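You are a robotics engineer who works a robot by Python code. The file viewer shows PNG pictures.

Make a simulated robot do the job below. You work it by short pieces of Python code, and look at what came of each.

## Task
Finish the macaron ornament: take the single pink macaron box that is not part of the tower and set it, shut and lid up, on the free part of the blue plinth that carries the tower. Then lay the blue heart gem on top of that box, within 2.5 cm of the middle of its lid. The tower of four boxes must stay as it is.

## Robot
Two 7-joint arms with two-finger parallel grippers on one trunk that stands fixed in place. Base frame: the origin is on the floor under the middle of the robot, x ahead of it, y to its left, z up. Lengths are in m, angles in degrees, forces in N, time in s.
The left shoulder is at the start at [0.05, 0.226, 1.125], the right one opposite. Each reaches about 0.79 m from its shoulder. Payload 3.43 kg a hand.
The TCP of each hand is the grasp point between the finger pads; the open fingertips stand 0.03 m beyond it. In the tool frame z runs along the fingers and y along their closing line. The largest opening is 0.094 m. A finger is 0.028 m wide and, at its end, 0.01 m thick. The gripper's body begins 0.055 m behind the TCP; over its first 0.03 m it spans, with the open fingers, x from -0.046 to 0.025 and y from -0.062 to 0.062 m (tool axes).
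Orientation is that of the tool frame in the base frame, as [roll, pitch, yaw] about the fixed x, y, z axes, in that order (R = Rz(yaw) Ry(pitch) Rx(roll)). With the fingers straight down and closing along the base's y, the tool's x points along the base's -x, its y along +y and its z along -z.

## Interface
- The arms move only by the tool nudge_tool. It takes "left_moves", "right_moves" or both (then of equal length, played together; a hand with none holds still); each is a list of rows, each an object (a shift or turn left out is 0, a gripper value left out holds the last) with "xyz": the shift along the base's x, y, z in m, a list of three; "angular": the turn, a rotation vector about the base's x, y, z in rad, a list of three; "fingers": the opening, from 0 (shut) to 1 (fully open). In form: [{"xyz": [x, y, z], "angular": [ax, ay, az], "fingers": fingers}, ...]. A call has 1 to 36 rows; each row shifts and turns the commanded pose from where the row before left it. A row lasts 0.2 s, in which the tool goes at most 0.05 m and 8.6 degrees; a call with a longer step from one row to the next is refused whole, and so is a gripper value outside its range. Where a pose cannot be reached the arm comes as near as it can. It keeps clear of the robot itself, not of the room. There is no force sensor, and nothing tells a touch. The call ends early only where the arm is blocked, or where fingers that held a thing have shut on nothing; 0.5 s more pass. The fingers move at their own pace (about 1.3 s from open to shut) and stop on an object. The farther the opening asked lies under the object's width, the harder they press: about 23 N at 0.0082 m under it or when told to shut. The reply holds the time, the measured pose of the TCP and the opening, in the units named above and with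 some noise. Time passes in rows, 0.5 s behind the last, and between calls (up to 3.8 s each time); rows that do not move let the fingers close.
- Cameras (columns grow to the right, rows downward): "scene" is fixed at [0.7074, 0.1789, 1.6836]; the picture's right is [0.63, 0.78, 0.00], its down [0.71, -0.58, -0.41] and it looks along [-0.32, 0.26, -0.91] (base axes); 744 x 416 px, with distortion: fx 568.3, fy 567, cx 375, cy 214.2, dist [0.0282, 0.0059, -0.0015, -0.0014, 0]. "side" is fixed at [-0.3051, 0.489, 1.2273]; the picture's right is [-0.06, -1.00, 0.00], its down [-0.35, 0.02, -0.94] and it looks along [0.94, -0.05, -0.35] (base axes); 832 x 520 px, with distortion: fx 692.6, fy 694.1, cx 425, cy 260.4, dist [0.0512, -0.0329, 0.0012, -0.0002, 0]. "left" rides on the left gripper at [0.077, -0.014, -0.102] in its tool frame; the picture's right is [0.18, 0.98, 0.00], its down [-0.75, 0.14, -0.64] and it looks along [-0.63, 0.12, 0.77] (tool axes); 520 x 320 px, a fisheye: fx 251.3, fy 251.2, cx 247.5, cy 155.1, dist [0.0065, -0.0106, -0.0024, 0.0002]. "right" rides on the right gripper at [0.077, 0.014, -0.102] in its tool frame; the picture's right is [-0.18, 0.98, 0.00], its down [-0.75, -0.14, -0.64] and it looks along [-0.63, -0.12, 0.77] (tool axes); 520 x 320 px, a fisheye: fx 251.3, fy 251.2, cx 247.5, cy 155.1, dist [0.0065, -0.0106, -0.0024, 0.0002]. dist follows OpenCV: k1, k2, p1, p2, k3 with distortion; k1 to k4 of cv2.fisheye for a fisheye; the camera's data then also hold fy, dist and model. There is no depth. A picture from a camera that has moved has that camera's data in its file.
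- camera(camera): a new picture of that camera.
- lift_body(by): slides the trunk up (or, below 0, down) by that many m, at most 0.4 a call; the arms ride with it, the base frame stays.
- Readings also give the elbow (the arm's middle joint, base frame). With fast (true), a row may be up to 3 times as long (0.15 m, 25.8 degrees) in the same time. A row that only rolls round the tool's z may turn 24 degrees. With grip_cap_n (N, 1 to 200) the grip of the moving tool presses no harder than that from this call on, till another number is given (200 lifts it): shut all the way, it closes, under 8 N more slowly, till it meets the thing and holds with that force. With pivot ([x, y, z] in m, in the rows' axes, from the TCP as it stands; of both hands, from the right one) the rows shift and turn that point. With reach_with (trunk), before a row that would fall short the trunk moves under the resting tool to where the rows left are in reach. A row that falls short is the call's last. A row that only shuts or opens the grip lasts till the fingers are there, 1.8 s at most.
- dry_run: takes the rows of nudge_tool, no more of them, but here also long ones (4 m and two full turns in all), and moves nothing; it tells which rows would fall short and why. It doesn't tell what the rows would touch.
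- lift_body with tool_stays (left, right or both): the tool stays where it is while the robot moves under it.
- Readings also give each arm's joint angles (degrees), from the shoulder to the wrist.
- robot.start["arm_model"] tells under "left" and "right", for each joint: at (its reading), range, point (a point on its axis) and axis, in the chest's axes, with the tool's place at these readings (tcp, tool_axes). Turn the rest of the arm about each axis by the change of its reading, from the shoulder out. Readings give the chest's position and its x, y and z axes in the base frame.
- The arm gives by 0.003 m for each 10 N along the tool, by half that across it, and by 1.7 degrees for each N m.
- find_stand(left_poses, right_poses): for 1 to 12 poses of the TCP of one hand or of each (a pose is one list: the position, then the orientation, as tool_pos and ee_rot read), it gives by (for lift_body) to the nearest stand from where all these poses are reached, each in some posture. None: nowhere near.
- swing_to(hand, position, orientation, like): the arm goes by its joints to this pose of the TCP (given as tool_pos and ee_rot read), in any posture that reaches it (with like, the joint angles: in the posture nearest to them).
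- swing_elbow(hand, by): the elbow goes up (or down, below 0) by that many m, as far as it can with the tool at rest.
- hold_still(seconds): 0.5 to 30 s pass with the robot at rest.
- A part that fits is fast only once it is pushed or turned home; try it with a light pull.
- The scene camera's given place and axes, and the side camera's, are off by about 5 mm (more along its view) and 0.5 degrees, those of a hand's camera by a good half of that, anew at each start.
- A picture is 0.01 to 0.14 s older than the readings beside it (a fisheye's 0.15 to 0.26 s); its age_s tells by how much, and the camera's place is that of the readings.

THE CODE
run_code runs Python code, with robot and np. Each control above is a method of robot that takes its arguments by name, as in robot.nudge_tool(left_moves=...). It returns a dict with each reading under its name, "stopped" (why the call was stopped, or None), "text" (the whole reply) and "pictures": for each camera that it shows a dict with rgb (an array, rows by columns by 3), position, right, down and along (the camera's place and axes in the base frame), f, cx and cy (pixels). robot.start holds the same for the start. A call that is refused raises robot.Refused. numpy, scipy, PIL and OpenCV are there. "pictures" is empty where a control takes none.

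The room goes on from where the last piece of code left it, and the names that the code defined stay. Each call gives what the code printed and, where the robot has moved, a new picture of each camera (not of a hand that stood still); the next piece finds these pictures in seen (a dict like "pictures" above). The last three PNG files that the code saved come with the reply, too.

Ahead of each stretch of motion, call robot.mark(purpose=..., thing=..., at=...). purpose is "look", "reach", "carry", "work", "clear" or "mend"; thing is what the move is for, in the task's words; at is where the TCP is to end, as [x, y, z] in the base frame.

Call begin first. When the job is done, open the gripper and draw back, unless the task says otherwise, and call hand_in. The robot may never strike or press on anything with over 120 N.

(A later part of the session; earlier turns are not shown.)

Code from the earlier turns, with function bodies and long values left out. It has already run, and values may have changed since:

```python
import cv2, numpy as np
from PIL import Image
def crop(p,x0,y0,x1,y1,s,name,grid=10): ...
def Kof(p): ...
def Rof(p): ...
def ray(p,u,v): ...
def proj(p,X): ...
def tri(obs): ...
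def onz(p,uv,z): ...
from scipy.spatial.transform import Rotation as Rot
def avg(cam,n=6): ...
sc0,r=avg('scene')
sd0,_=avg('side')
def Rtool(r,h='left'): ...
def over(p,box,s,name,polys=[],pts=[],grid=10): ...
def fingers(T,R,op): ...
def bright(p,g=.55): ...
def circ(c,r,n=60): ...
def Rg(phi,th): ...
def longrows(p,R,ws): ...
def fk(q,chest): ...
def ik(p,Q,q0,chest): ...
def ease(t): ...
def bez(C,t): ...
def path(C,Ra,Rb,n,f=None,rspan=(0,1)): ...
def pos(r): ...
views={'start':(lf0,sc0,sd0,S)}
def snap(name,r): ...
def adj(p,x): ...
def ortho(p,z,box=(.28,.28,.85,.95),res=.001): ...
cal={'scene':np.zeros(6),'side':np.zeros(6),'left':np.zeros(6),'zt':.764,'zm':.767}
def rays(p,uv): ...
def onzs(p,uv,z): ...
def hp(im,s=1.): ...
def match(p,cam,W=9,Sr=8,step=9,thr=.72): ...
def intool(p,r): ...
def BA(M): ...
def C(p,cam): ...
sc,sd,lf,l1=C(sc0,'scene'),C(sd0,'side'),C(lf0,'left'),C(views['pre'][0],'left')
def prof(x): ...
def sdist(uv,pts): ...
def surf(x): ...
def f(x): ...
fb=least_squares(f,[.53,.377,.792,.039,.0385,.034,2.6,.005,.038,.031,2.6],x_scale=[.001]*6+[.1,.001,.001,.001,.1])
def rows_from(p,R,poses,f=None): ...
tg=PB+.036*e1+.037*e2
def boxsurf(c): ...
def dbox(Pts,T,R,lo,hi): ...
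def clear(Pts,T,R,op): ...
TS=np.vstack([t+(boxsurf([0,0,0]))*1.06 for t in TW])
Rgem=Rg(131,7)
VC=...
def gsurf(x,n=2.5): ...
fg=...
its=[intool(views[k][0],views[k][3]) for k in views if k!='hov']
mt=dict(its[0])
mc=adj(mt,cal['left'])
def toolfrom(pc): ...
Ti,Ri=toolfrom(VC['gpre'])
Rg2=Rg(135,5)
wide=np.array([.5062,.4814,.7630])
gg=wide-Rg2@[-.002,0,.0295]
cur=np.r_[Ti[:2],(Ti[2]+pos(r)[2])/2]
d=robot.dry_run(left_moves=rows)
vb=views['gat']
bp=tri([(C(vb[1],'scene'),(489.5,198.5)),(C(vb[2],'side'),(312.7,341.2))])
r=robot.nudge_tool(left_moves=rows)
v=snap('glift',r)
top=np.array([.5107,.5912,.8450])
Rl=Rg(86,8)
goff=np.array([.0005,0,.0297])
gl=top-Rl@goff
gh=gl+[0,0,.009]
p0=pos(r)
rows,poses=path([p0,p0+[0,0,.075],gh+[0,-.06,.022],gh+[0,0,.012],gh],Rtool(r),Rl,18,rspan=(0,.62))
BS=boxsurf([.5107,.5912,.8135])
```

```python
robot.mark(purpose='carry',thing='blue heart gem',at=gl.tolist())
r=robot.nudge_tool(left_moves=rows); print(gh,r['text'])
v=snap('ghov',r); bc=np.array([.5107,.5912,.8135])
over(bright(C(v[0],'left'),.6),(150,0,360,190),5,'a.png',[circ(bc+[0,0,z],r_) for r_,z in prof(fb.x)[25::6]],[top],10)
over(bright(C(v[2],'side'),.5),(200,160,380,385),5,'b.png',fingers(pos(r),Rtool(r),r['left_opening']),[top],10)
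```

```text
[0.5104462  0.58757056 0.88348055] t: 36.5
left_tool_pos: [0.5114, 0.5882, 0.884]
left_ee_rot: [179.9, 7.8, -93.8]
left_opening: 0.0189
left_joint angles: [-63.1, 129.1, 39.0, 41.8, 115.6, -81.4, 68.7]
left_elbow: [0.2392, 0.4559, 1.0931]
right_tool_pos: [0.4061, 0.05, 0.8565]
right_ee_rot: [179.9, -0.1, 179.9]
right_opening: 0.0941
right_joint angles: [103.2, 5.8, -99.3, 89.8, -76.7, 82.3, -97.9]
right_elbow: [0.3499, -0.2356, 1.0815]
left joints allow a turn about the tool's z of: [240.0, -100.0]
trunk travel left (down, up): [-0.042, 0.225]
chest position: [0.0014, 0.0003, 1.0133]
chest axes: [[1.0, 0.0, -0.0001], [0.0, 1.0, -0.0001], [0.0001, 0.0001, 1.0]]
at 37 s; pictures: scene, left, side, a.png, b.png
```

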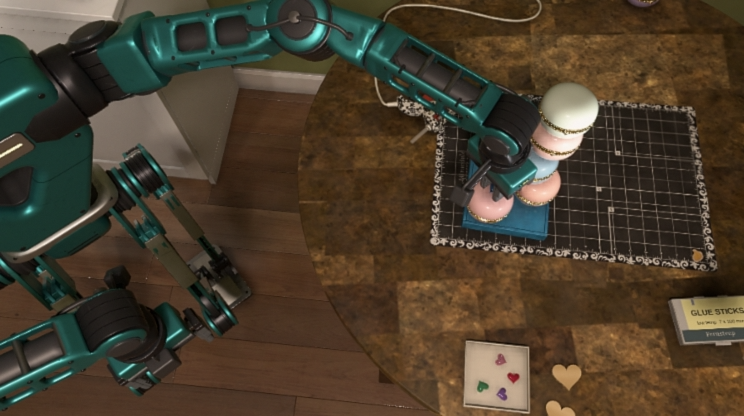

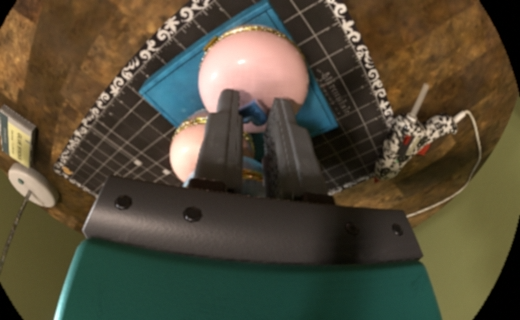

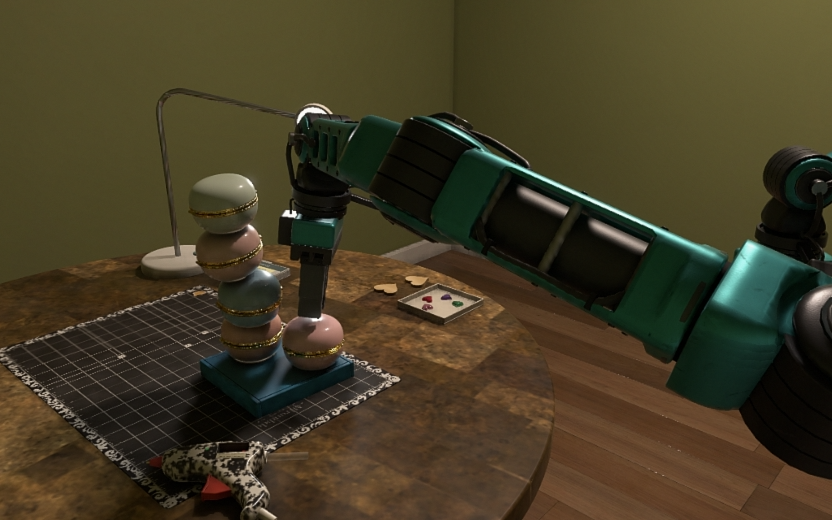

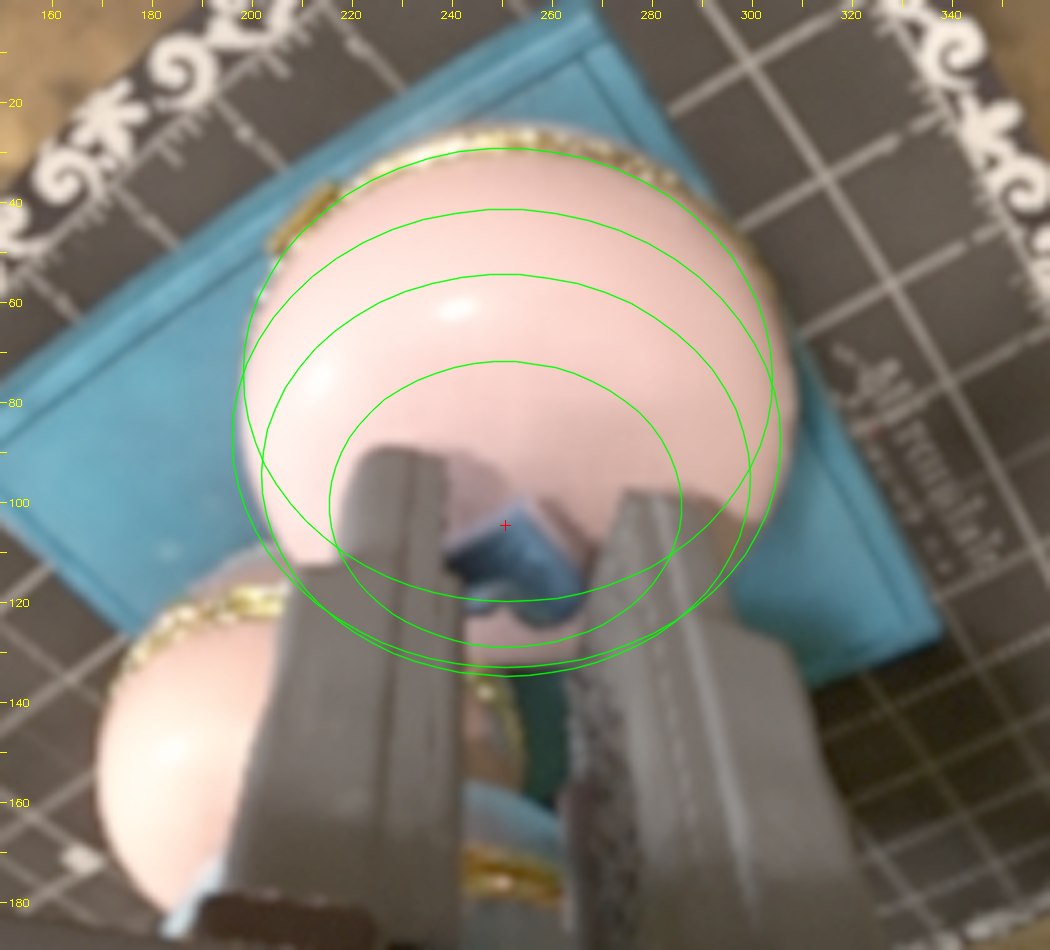

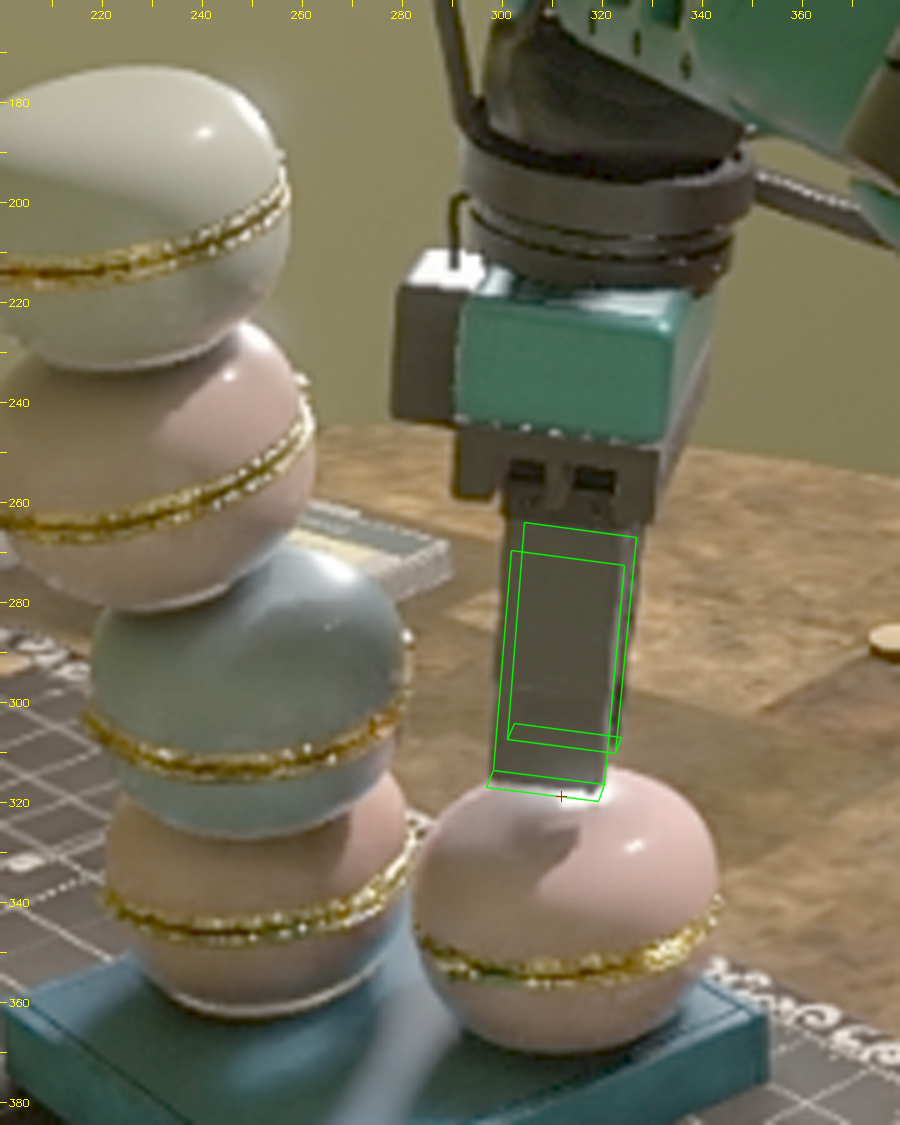

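```python
dl=np.array([-.0014,-.0016,-.0088])
robot.mark(purpose='carry',thing='blue heart gem',at=(pos(r)+dl).tolist())
rows,_=path([[0,0,0],dl*[1,1,.4],dl],Rl,Rl,5)
r=robot.nudge_tool(left_moves=rows); print(r['text'])
v=snap('gdown',r)
Image.fromarray(np.hstack([cv2.resize(bright(views[k][0],.8)['rgb'][50:160,200:320],None,fx=6,fy=6,interpolation=cv2.INTER_CUBIC) for k in ('ghov','gdown')])).save('a.png')
Image.fromarray(np.hstack([cv2.resize(bright(views[k][2],.6)['rgb'][280:360,275:350],None,fx=9,fy=9,interpolation=cv2.INTER_CUBIC) for k in ('ghov','gdown')])).save('b.png')
def shift(a,b,box):
    x0,y0,x1,y1=box;A=cv2.cvtColor(a['rgb'],cv2.COLOR_RGB2GRAY).astype(np.float32);B=cv2.cvtColor(b['rgb'],cv2.COLOR_RGB2GRAY).astype(np.float32)
    Cc=cv2.matchTemplate(B[y0-12:y1+12,x0-12:x1+12],A[y0:y1,x0:x1],cv2.TM_CCOEFF_NORMED);j,i=np.unravel_index(Cc.argmax(),Cc.shape)
    return np.round([i-12+.5*(Cc[j,i-1]-Cc[j,i+1])/(Cc[j,i-1]+Cc[j,i+1]-2*Cc[j,i]),j-12+.5*(Cc[j-1,i]-Cc[j+1,i])/(Cc[j-1,i]+Cc[j+1,i]-2*Cc[j,i])],2)
print('hand px',shift(views['ghov'][2],v[2],(292,218,332,262)),'expected',proj(sd,pos(r)+[-.05,0,.07])-proj(sd,pos(r)+[-.05,0,.07]-dl),'box',shift(views['ghov'][2],v[2],(284,340,345,372)))
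```

```text
t: 37.7
left_tool_pos: [0.5093, 0.5856, 0.8755]
left_ee_rot: [179.9, 7.9, -93.8]
left_opening: 0.0189
left_joint angles: [-63.0, 128.2, 38.7, 44.1, 115.2, -80.0, 70.0]
left_elbow: [0.2328, 0.4606, 1.0919]
right_tool_pos: [0.406, 0.0499, 0.8566]
right_ee_rot: [179.9, -0.1, 179.9]
right_opening: 0.0941
right_joint angles: [103.2, 5.8, -99.3, 89.8, -76.7, 82.3, -97.9]
right_elbow: [0.3499, -0.2356, 1.0815]
left joints allow a turn about the tool's z of: [240.0, -100.0]
trunk travel left (down, up): [-0.042, 0.225]
chest position: [0.0014, 0.0002, 1.0133]
chest axes: [[1.0, 0.0, 0.0], [0.0, 1.0, 0.0001], [0.0, -0.0001, 1.0]]
hand px [2.32 7.41] expected [[1.73021174 7.54918501]] box [0.02 0.03]
at 38 s; pictures: scene, left, side, a.png, b.png
```

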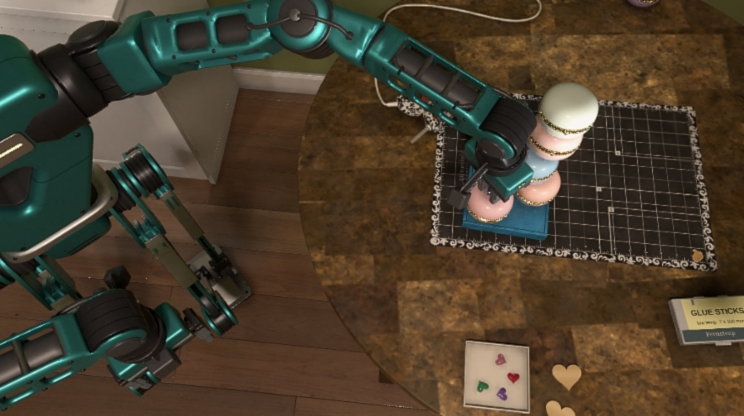

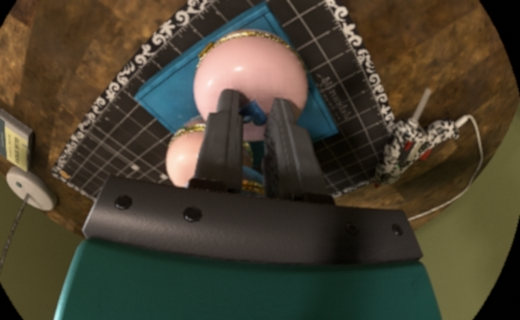

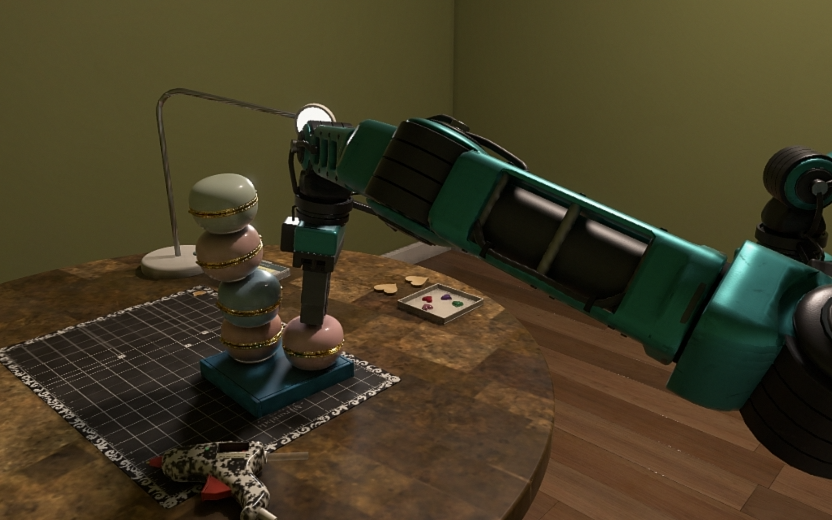

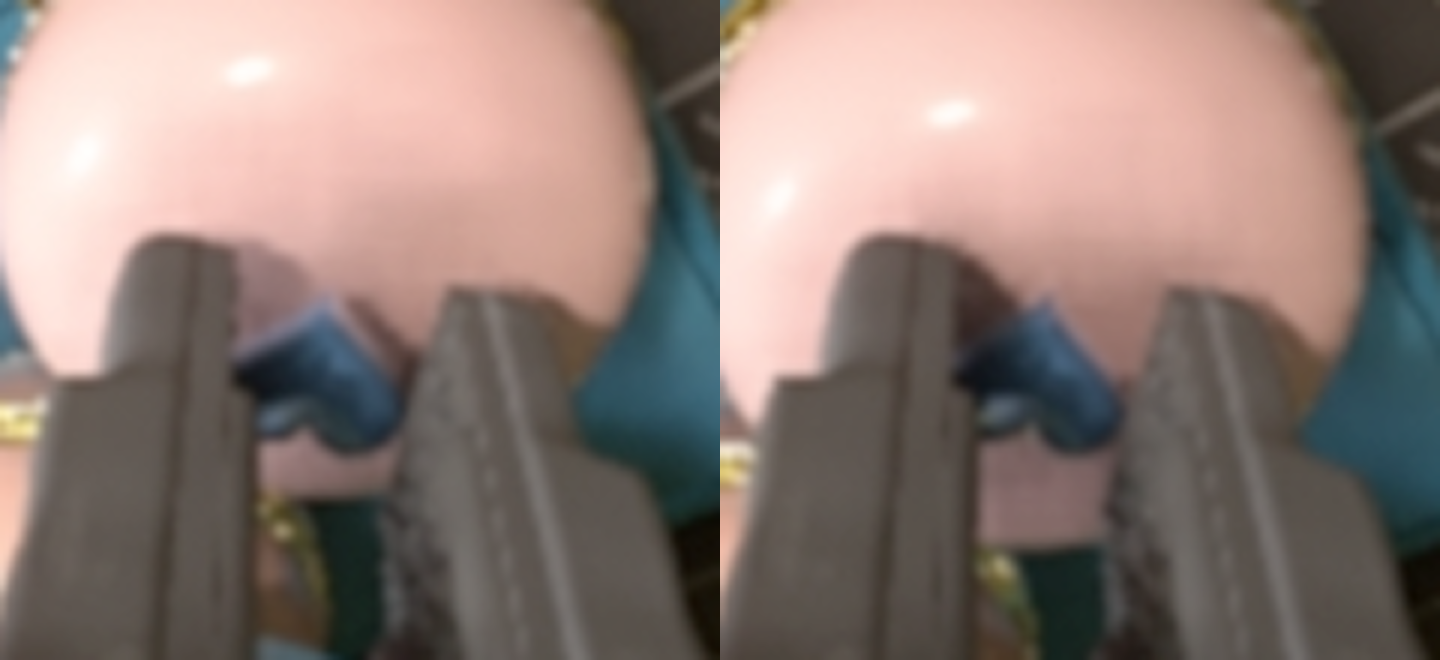

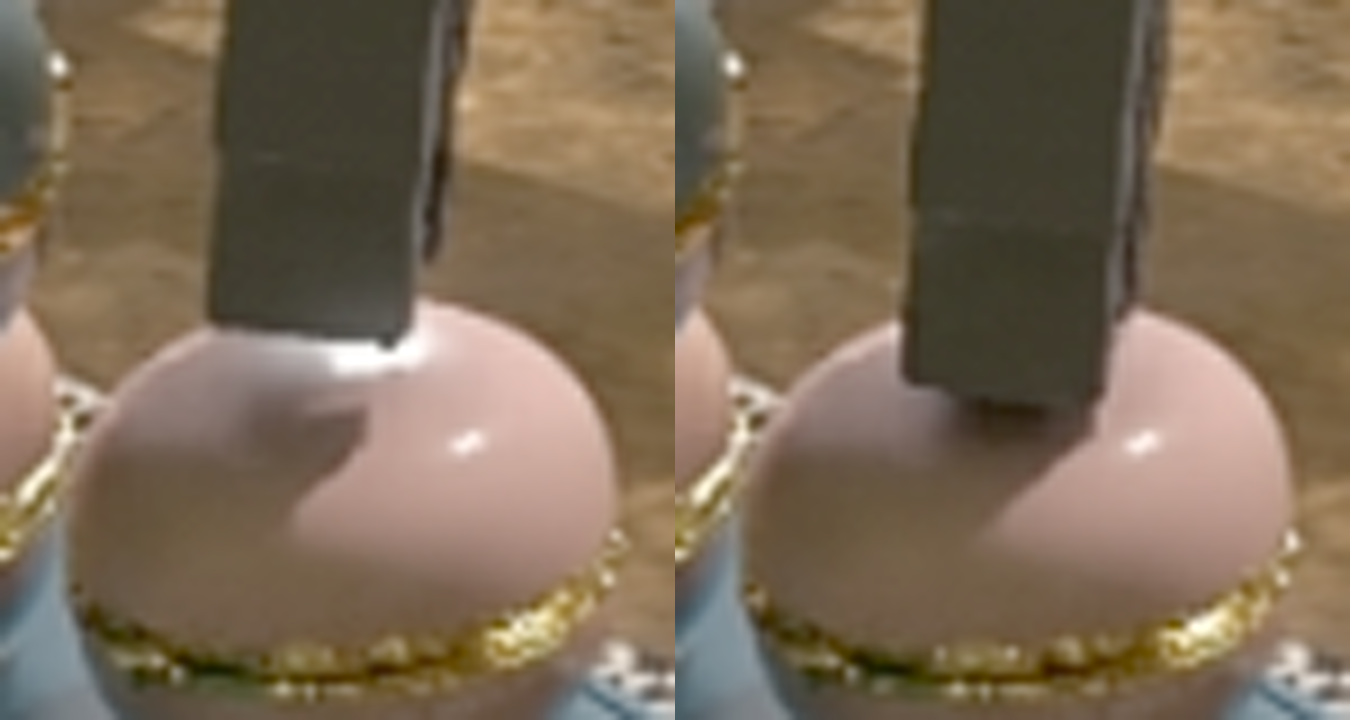

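```python
robot.mark(purpose='carry',thing='blue heart gem',at=(pos(r)+[0,0,-.0017]).tolist())
r=robot.nudge_tool(left_moves=[{'xyz':[0,.0002,-.001]},{'xyz':[0,.0001,-.0007]}]); v=snap('gdown2',r)
print(pos(r),'hand px',shift(views['gdown'][2],v[2],(294,225,334,269)),'box',shift(views['gdown'][2],v[2],(284,340,345,372)))
robot.mark(purpose='clear',thing='blue heart gem',at=pos(r).tolist())
r=robot.nudge_tool(left_moves=[{'fingers':.38}]); print(r['text'][:120])
v=snap('grel',r)
Image.fromarray(np.hstack([cv2.resize(bright(views[k][0],.8)['rgb'][50:160,200:320],None,fx=6,fy=6,interpolation=cv2.INTER_CUBIC) for k in ('gdown2','grel')])).save('a.png')
```

```text
[0.5091 0.587  0.8748] hand px [-1.35  0.82] box [-0.    0.01]
t: 39.0
left_tool_pos: [0.5094, 0.5872, 0.8742]
left_ee_rot: [179.9, 7.8, -93.8]
left_opening: 0.0358
left_joint angles:
at 39 s; pictures: scene, left, side, a.png
```

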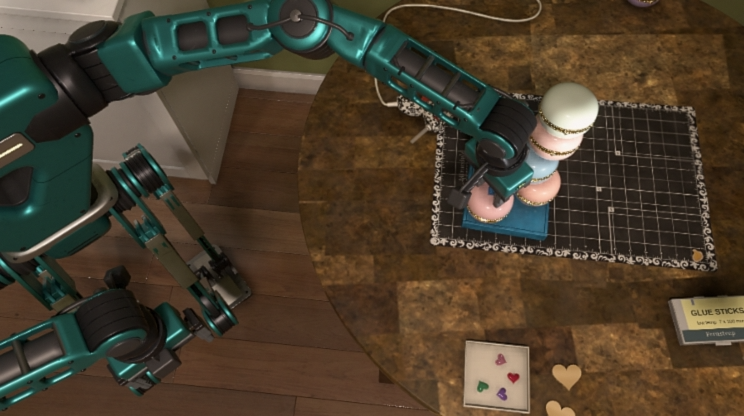

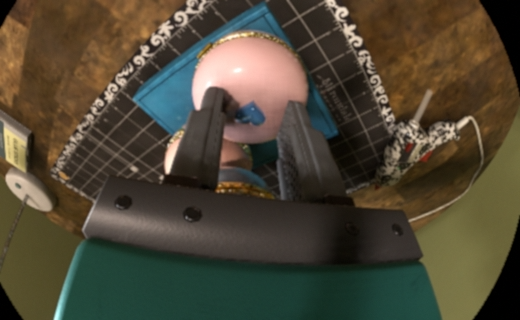

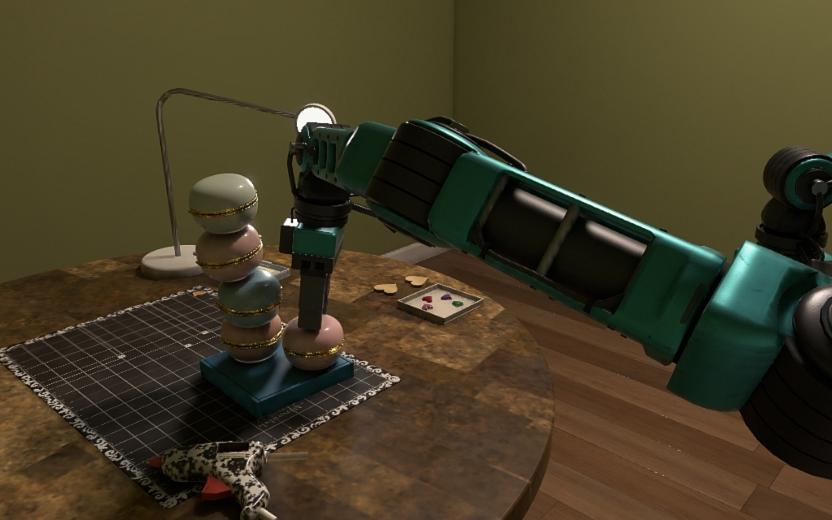

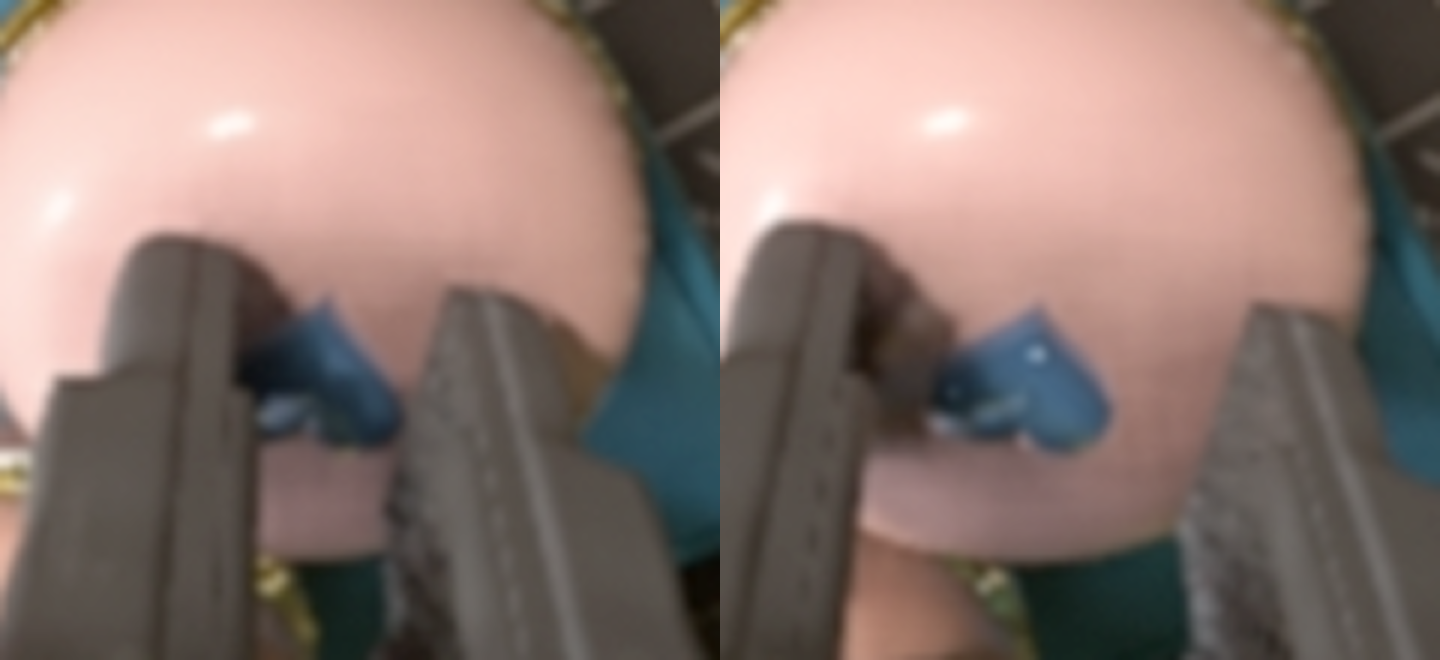

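```python
p0=pos(r); end=np.array([.455,.465,.955])
rows,poses=path([p0,p0-.05*Rl[:,2],end],Rl,Rl,12,f=lambda t:.38+.62*ease(np.clip((t-.25)/.6,0,1)))
print(min(min(clear(TS,p,Q,.094)) for p,Q in poses))
d=robot.dry_run(left_moves=rows); print(d['text'])
if 'every row' in d['text']:
    robot.mark(purpose='clear',thing='blue heart gem',at=end.tolist())
    r=robot.nudge_tool(left_moves=rows); print(r['text'][:120],r['stopped'])
    v=snap('end',r)
    over(bright(C(v[1],'scene'),.8),(440,70,610,260),6,'a.png',[],[top],10)
    over(bright(C(v[2],'side'),.7),(180,165,410,425),4,'b.png',[],[top],10)
    for nm,b in [('tower',(186,170,285,330)),('plinth',(198,372,300,420)),('tray',(395,280,486,312)),('mat',(20,310,180,420))]: print(nm,shift(sd0,v[2],b))
```

```text
0.0236
every row is in reach
t: 41.8
left_tool_pos: [0.4551, 0.4639, 0.9549]
left_ee_rot: [-179.7, 8.0, -93.8]
left_opening: 0.0939
left_joint angles None
tower [0.01 0.  ]
plinth [-4.62  2.2 ]
tray [0.   0.01]
mat [-0.  0.]
at 42 s; pictures: scene, left, side, a.png, b.png
```

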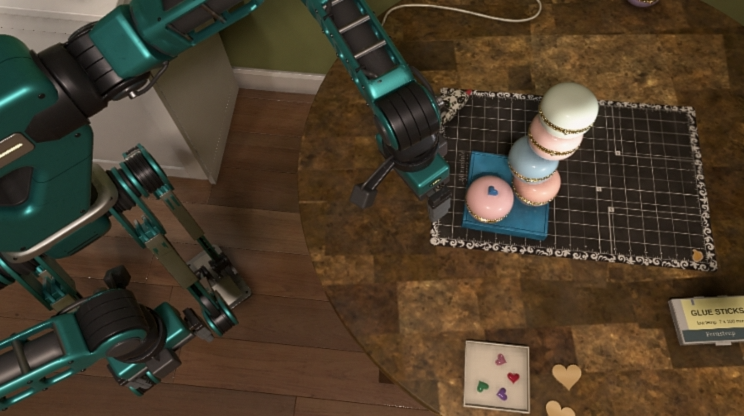

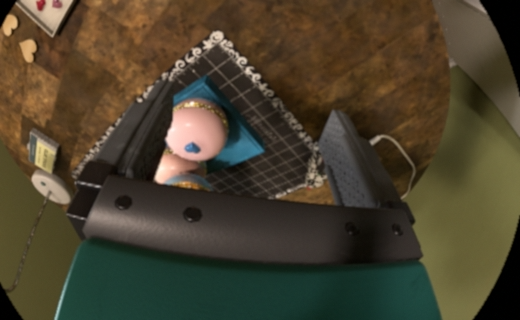

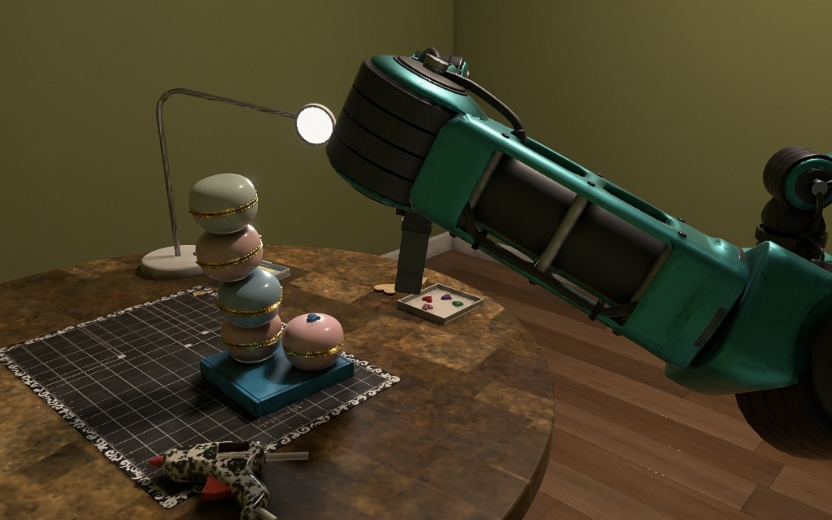

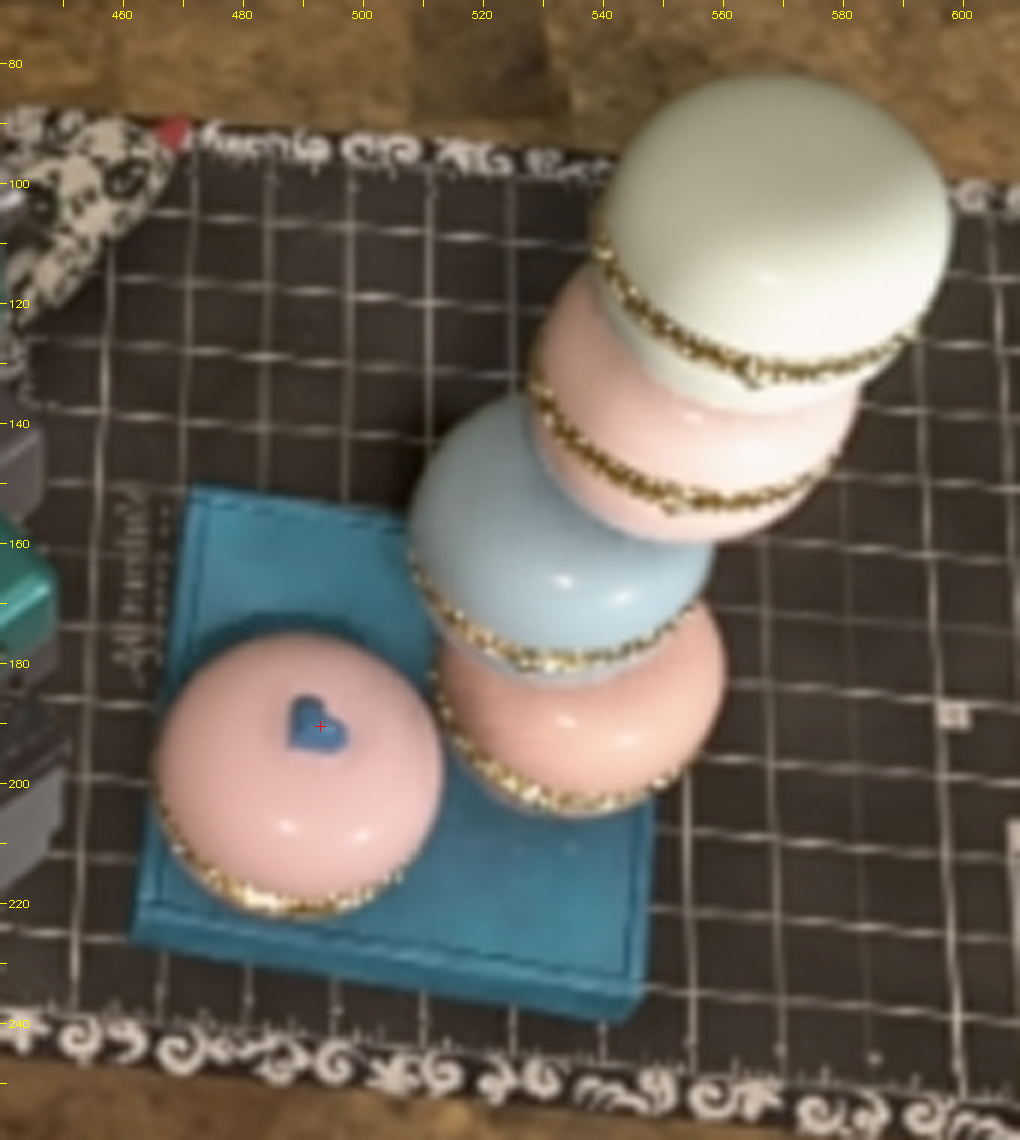

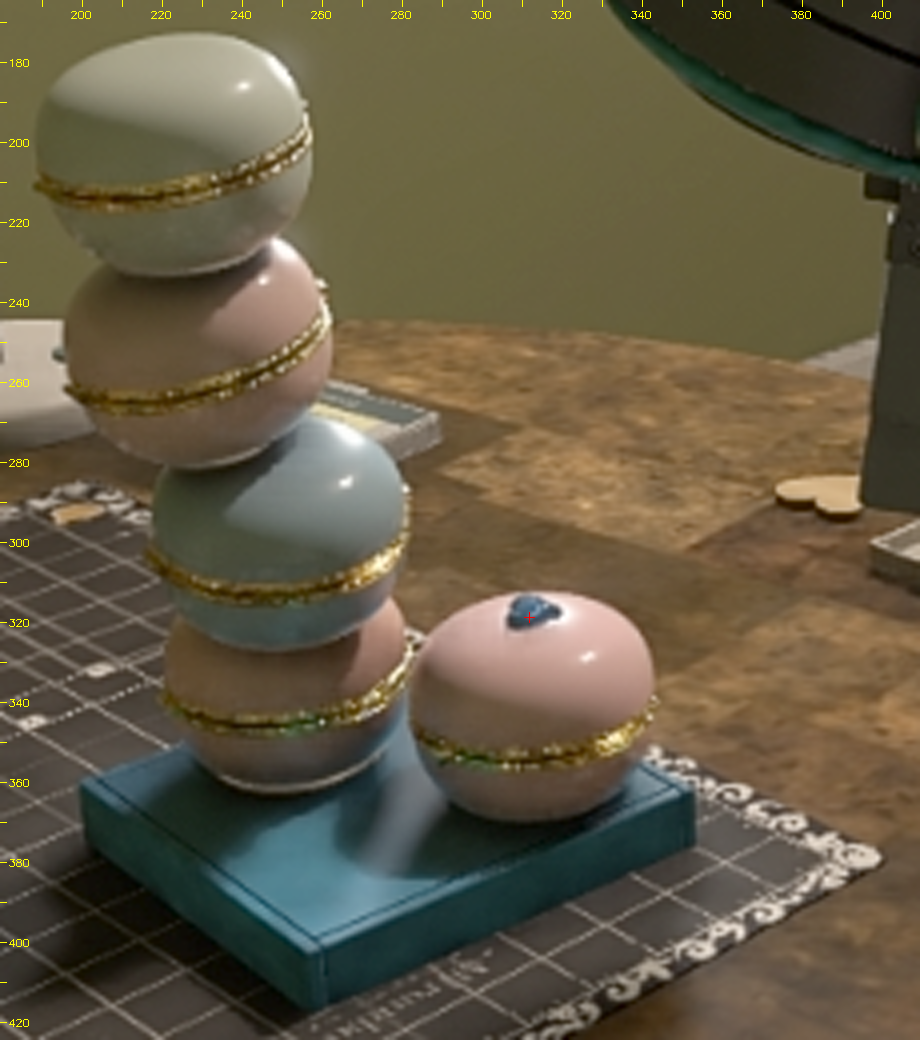

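```python
v=snap('end2',r)
for nm,b in [('left corner',(192,352,215,385)),('front foot',(245,405,275,425)),('right corner',(345,360,362,385))]: print(nm,shift(sd0,v[2],b))
print('scene corner',shift(sc0,v[1],(530,220,558,246)))
gm=tri([(C(v[1],'scene'),(492,190.6)),(C(v[2],'side'),(312.8,317.3))]);print(gm,'offset mm',np.linalg.norm((gm[0]-bp[0])[:2])*1000)
print('gem drift px',shift(views['end'][2],v[2],(303,311,323,325)))
```

```text
left corner [0.02 0.02]
front foot [-0.01 -0.01]
right corner [-0.01 -0.01]
scene corner [-0.   -0.04]
(array([0.5104, 0.5894, 0.847 ]), [0.0003, 0.0003]) offset mm 2.2999999999999687
gem drift px [ 0.01 -0.01]
at 42 s; pictures: none, as the robot has not moved
```

Request:
hand_in()

```text
Handed in.
```

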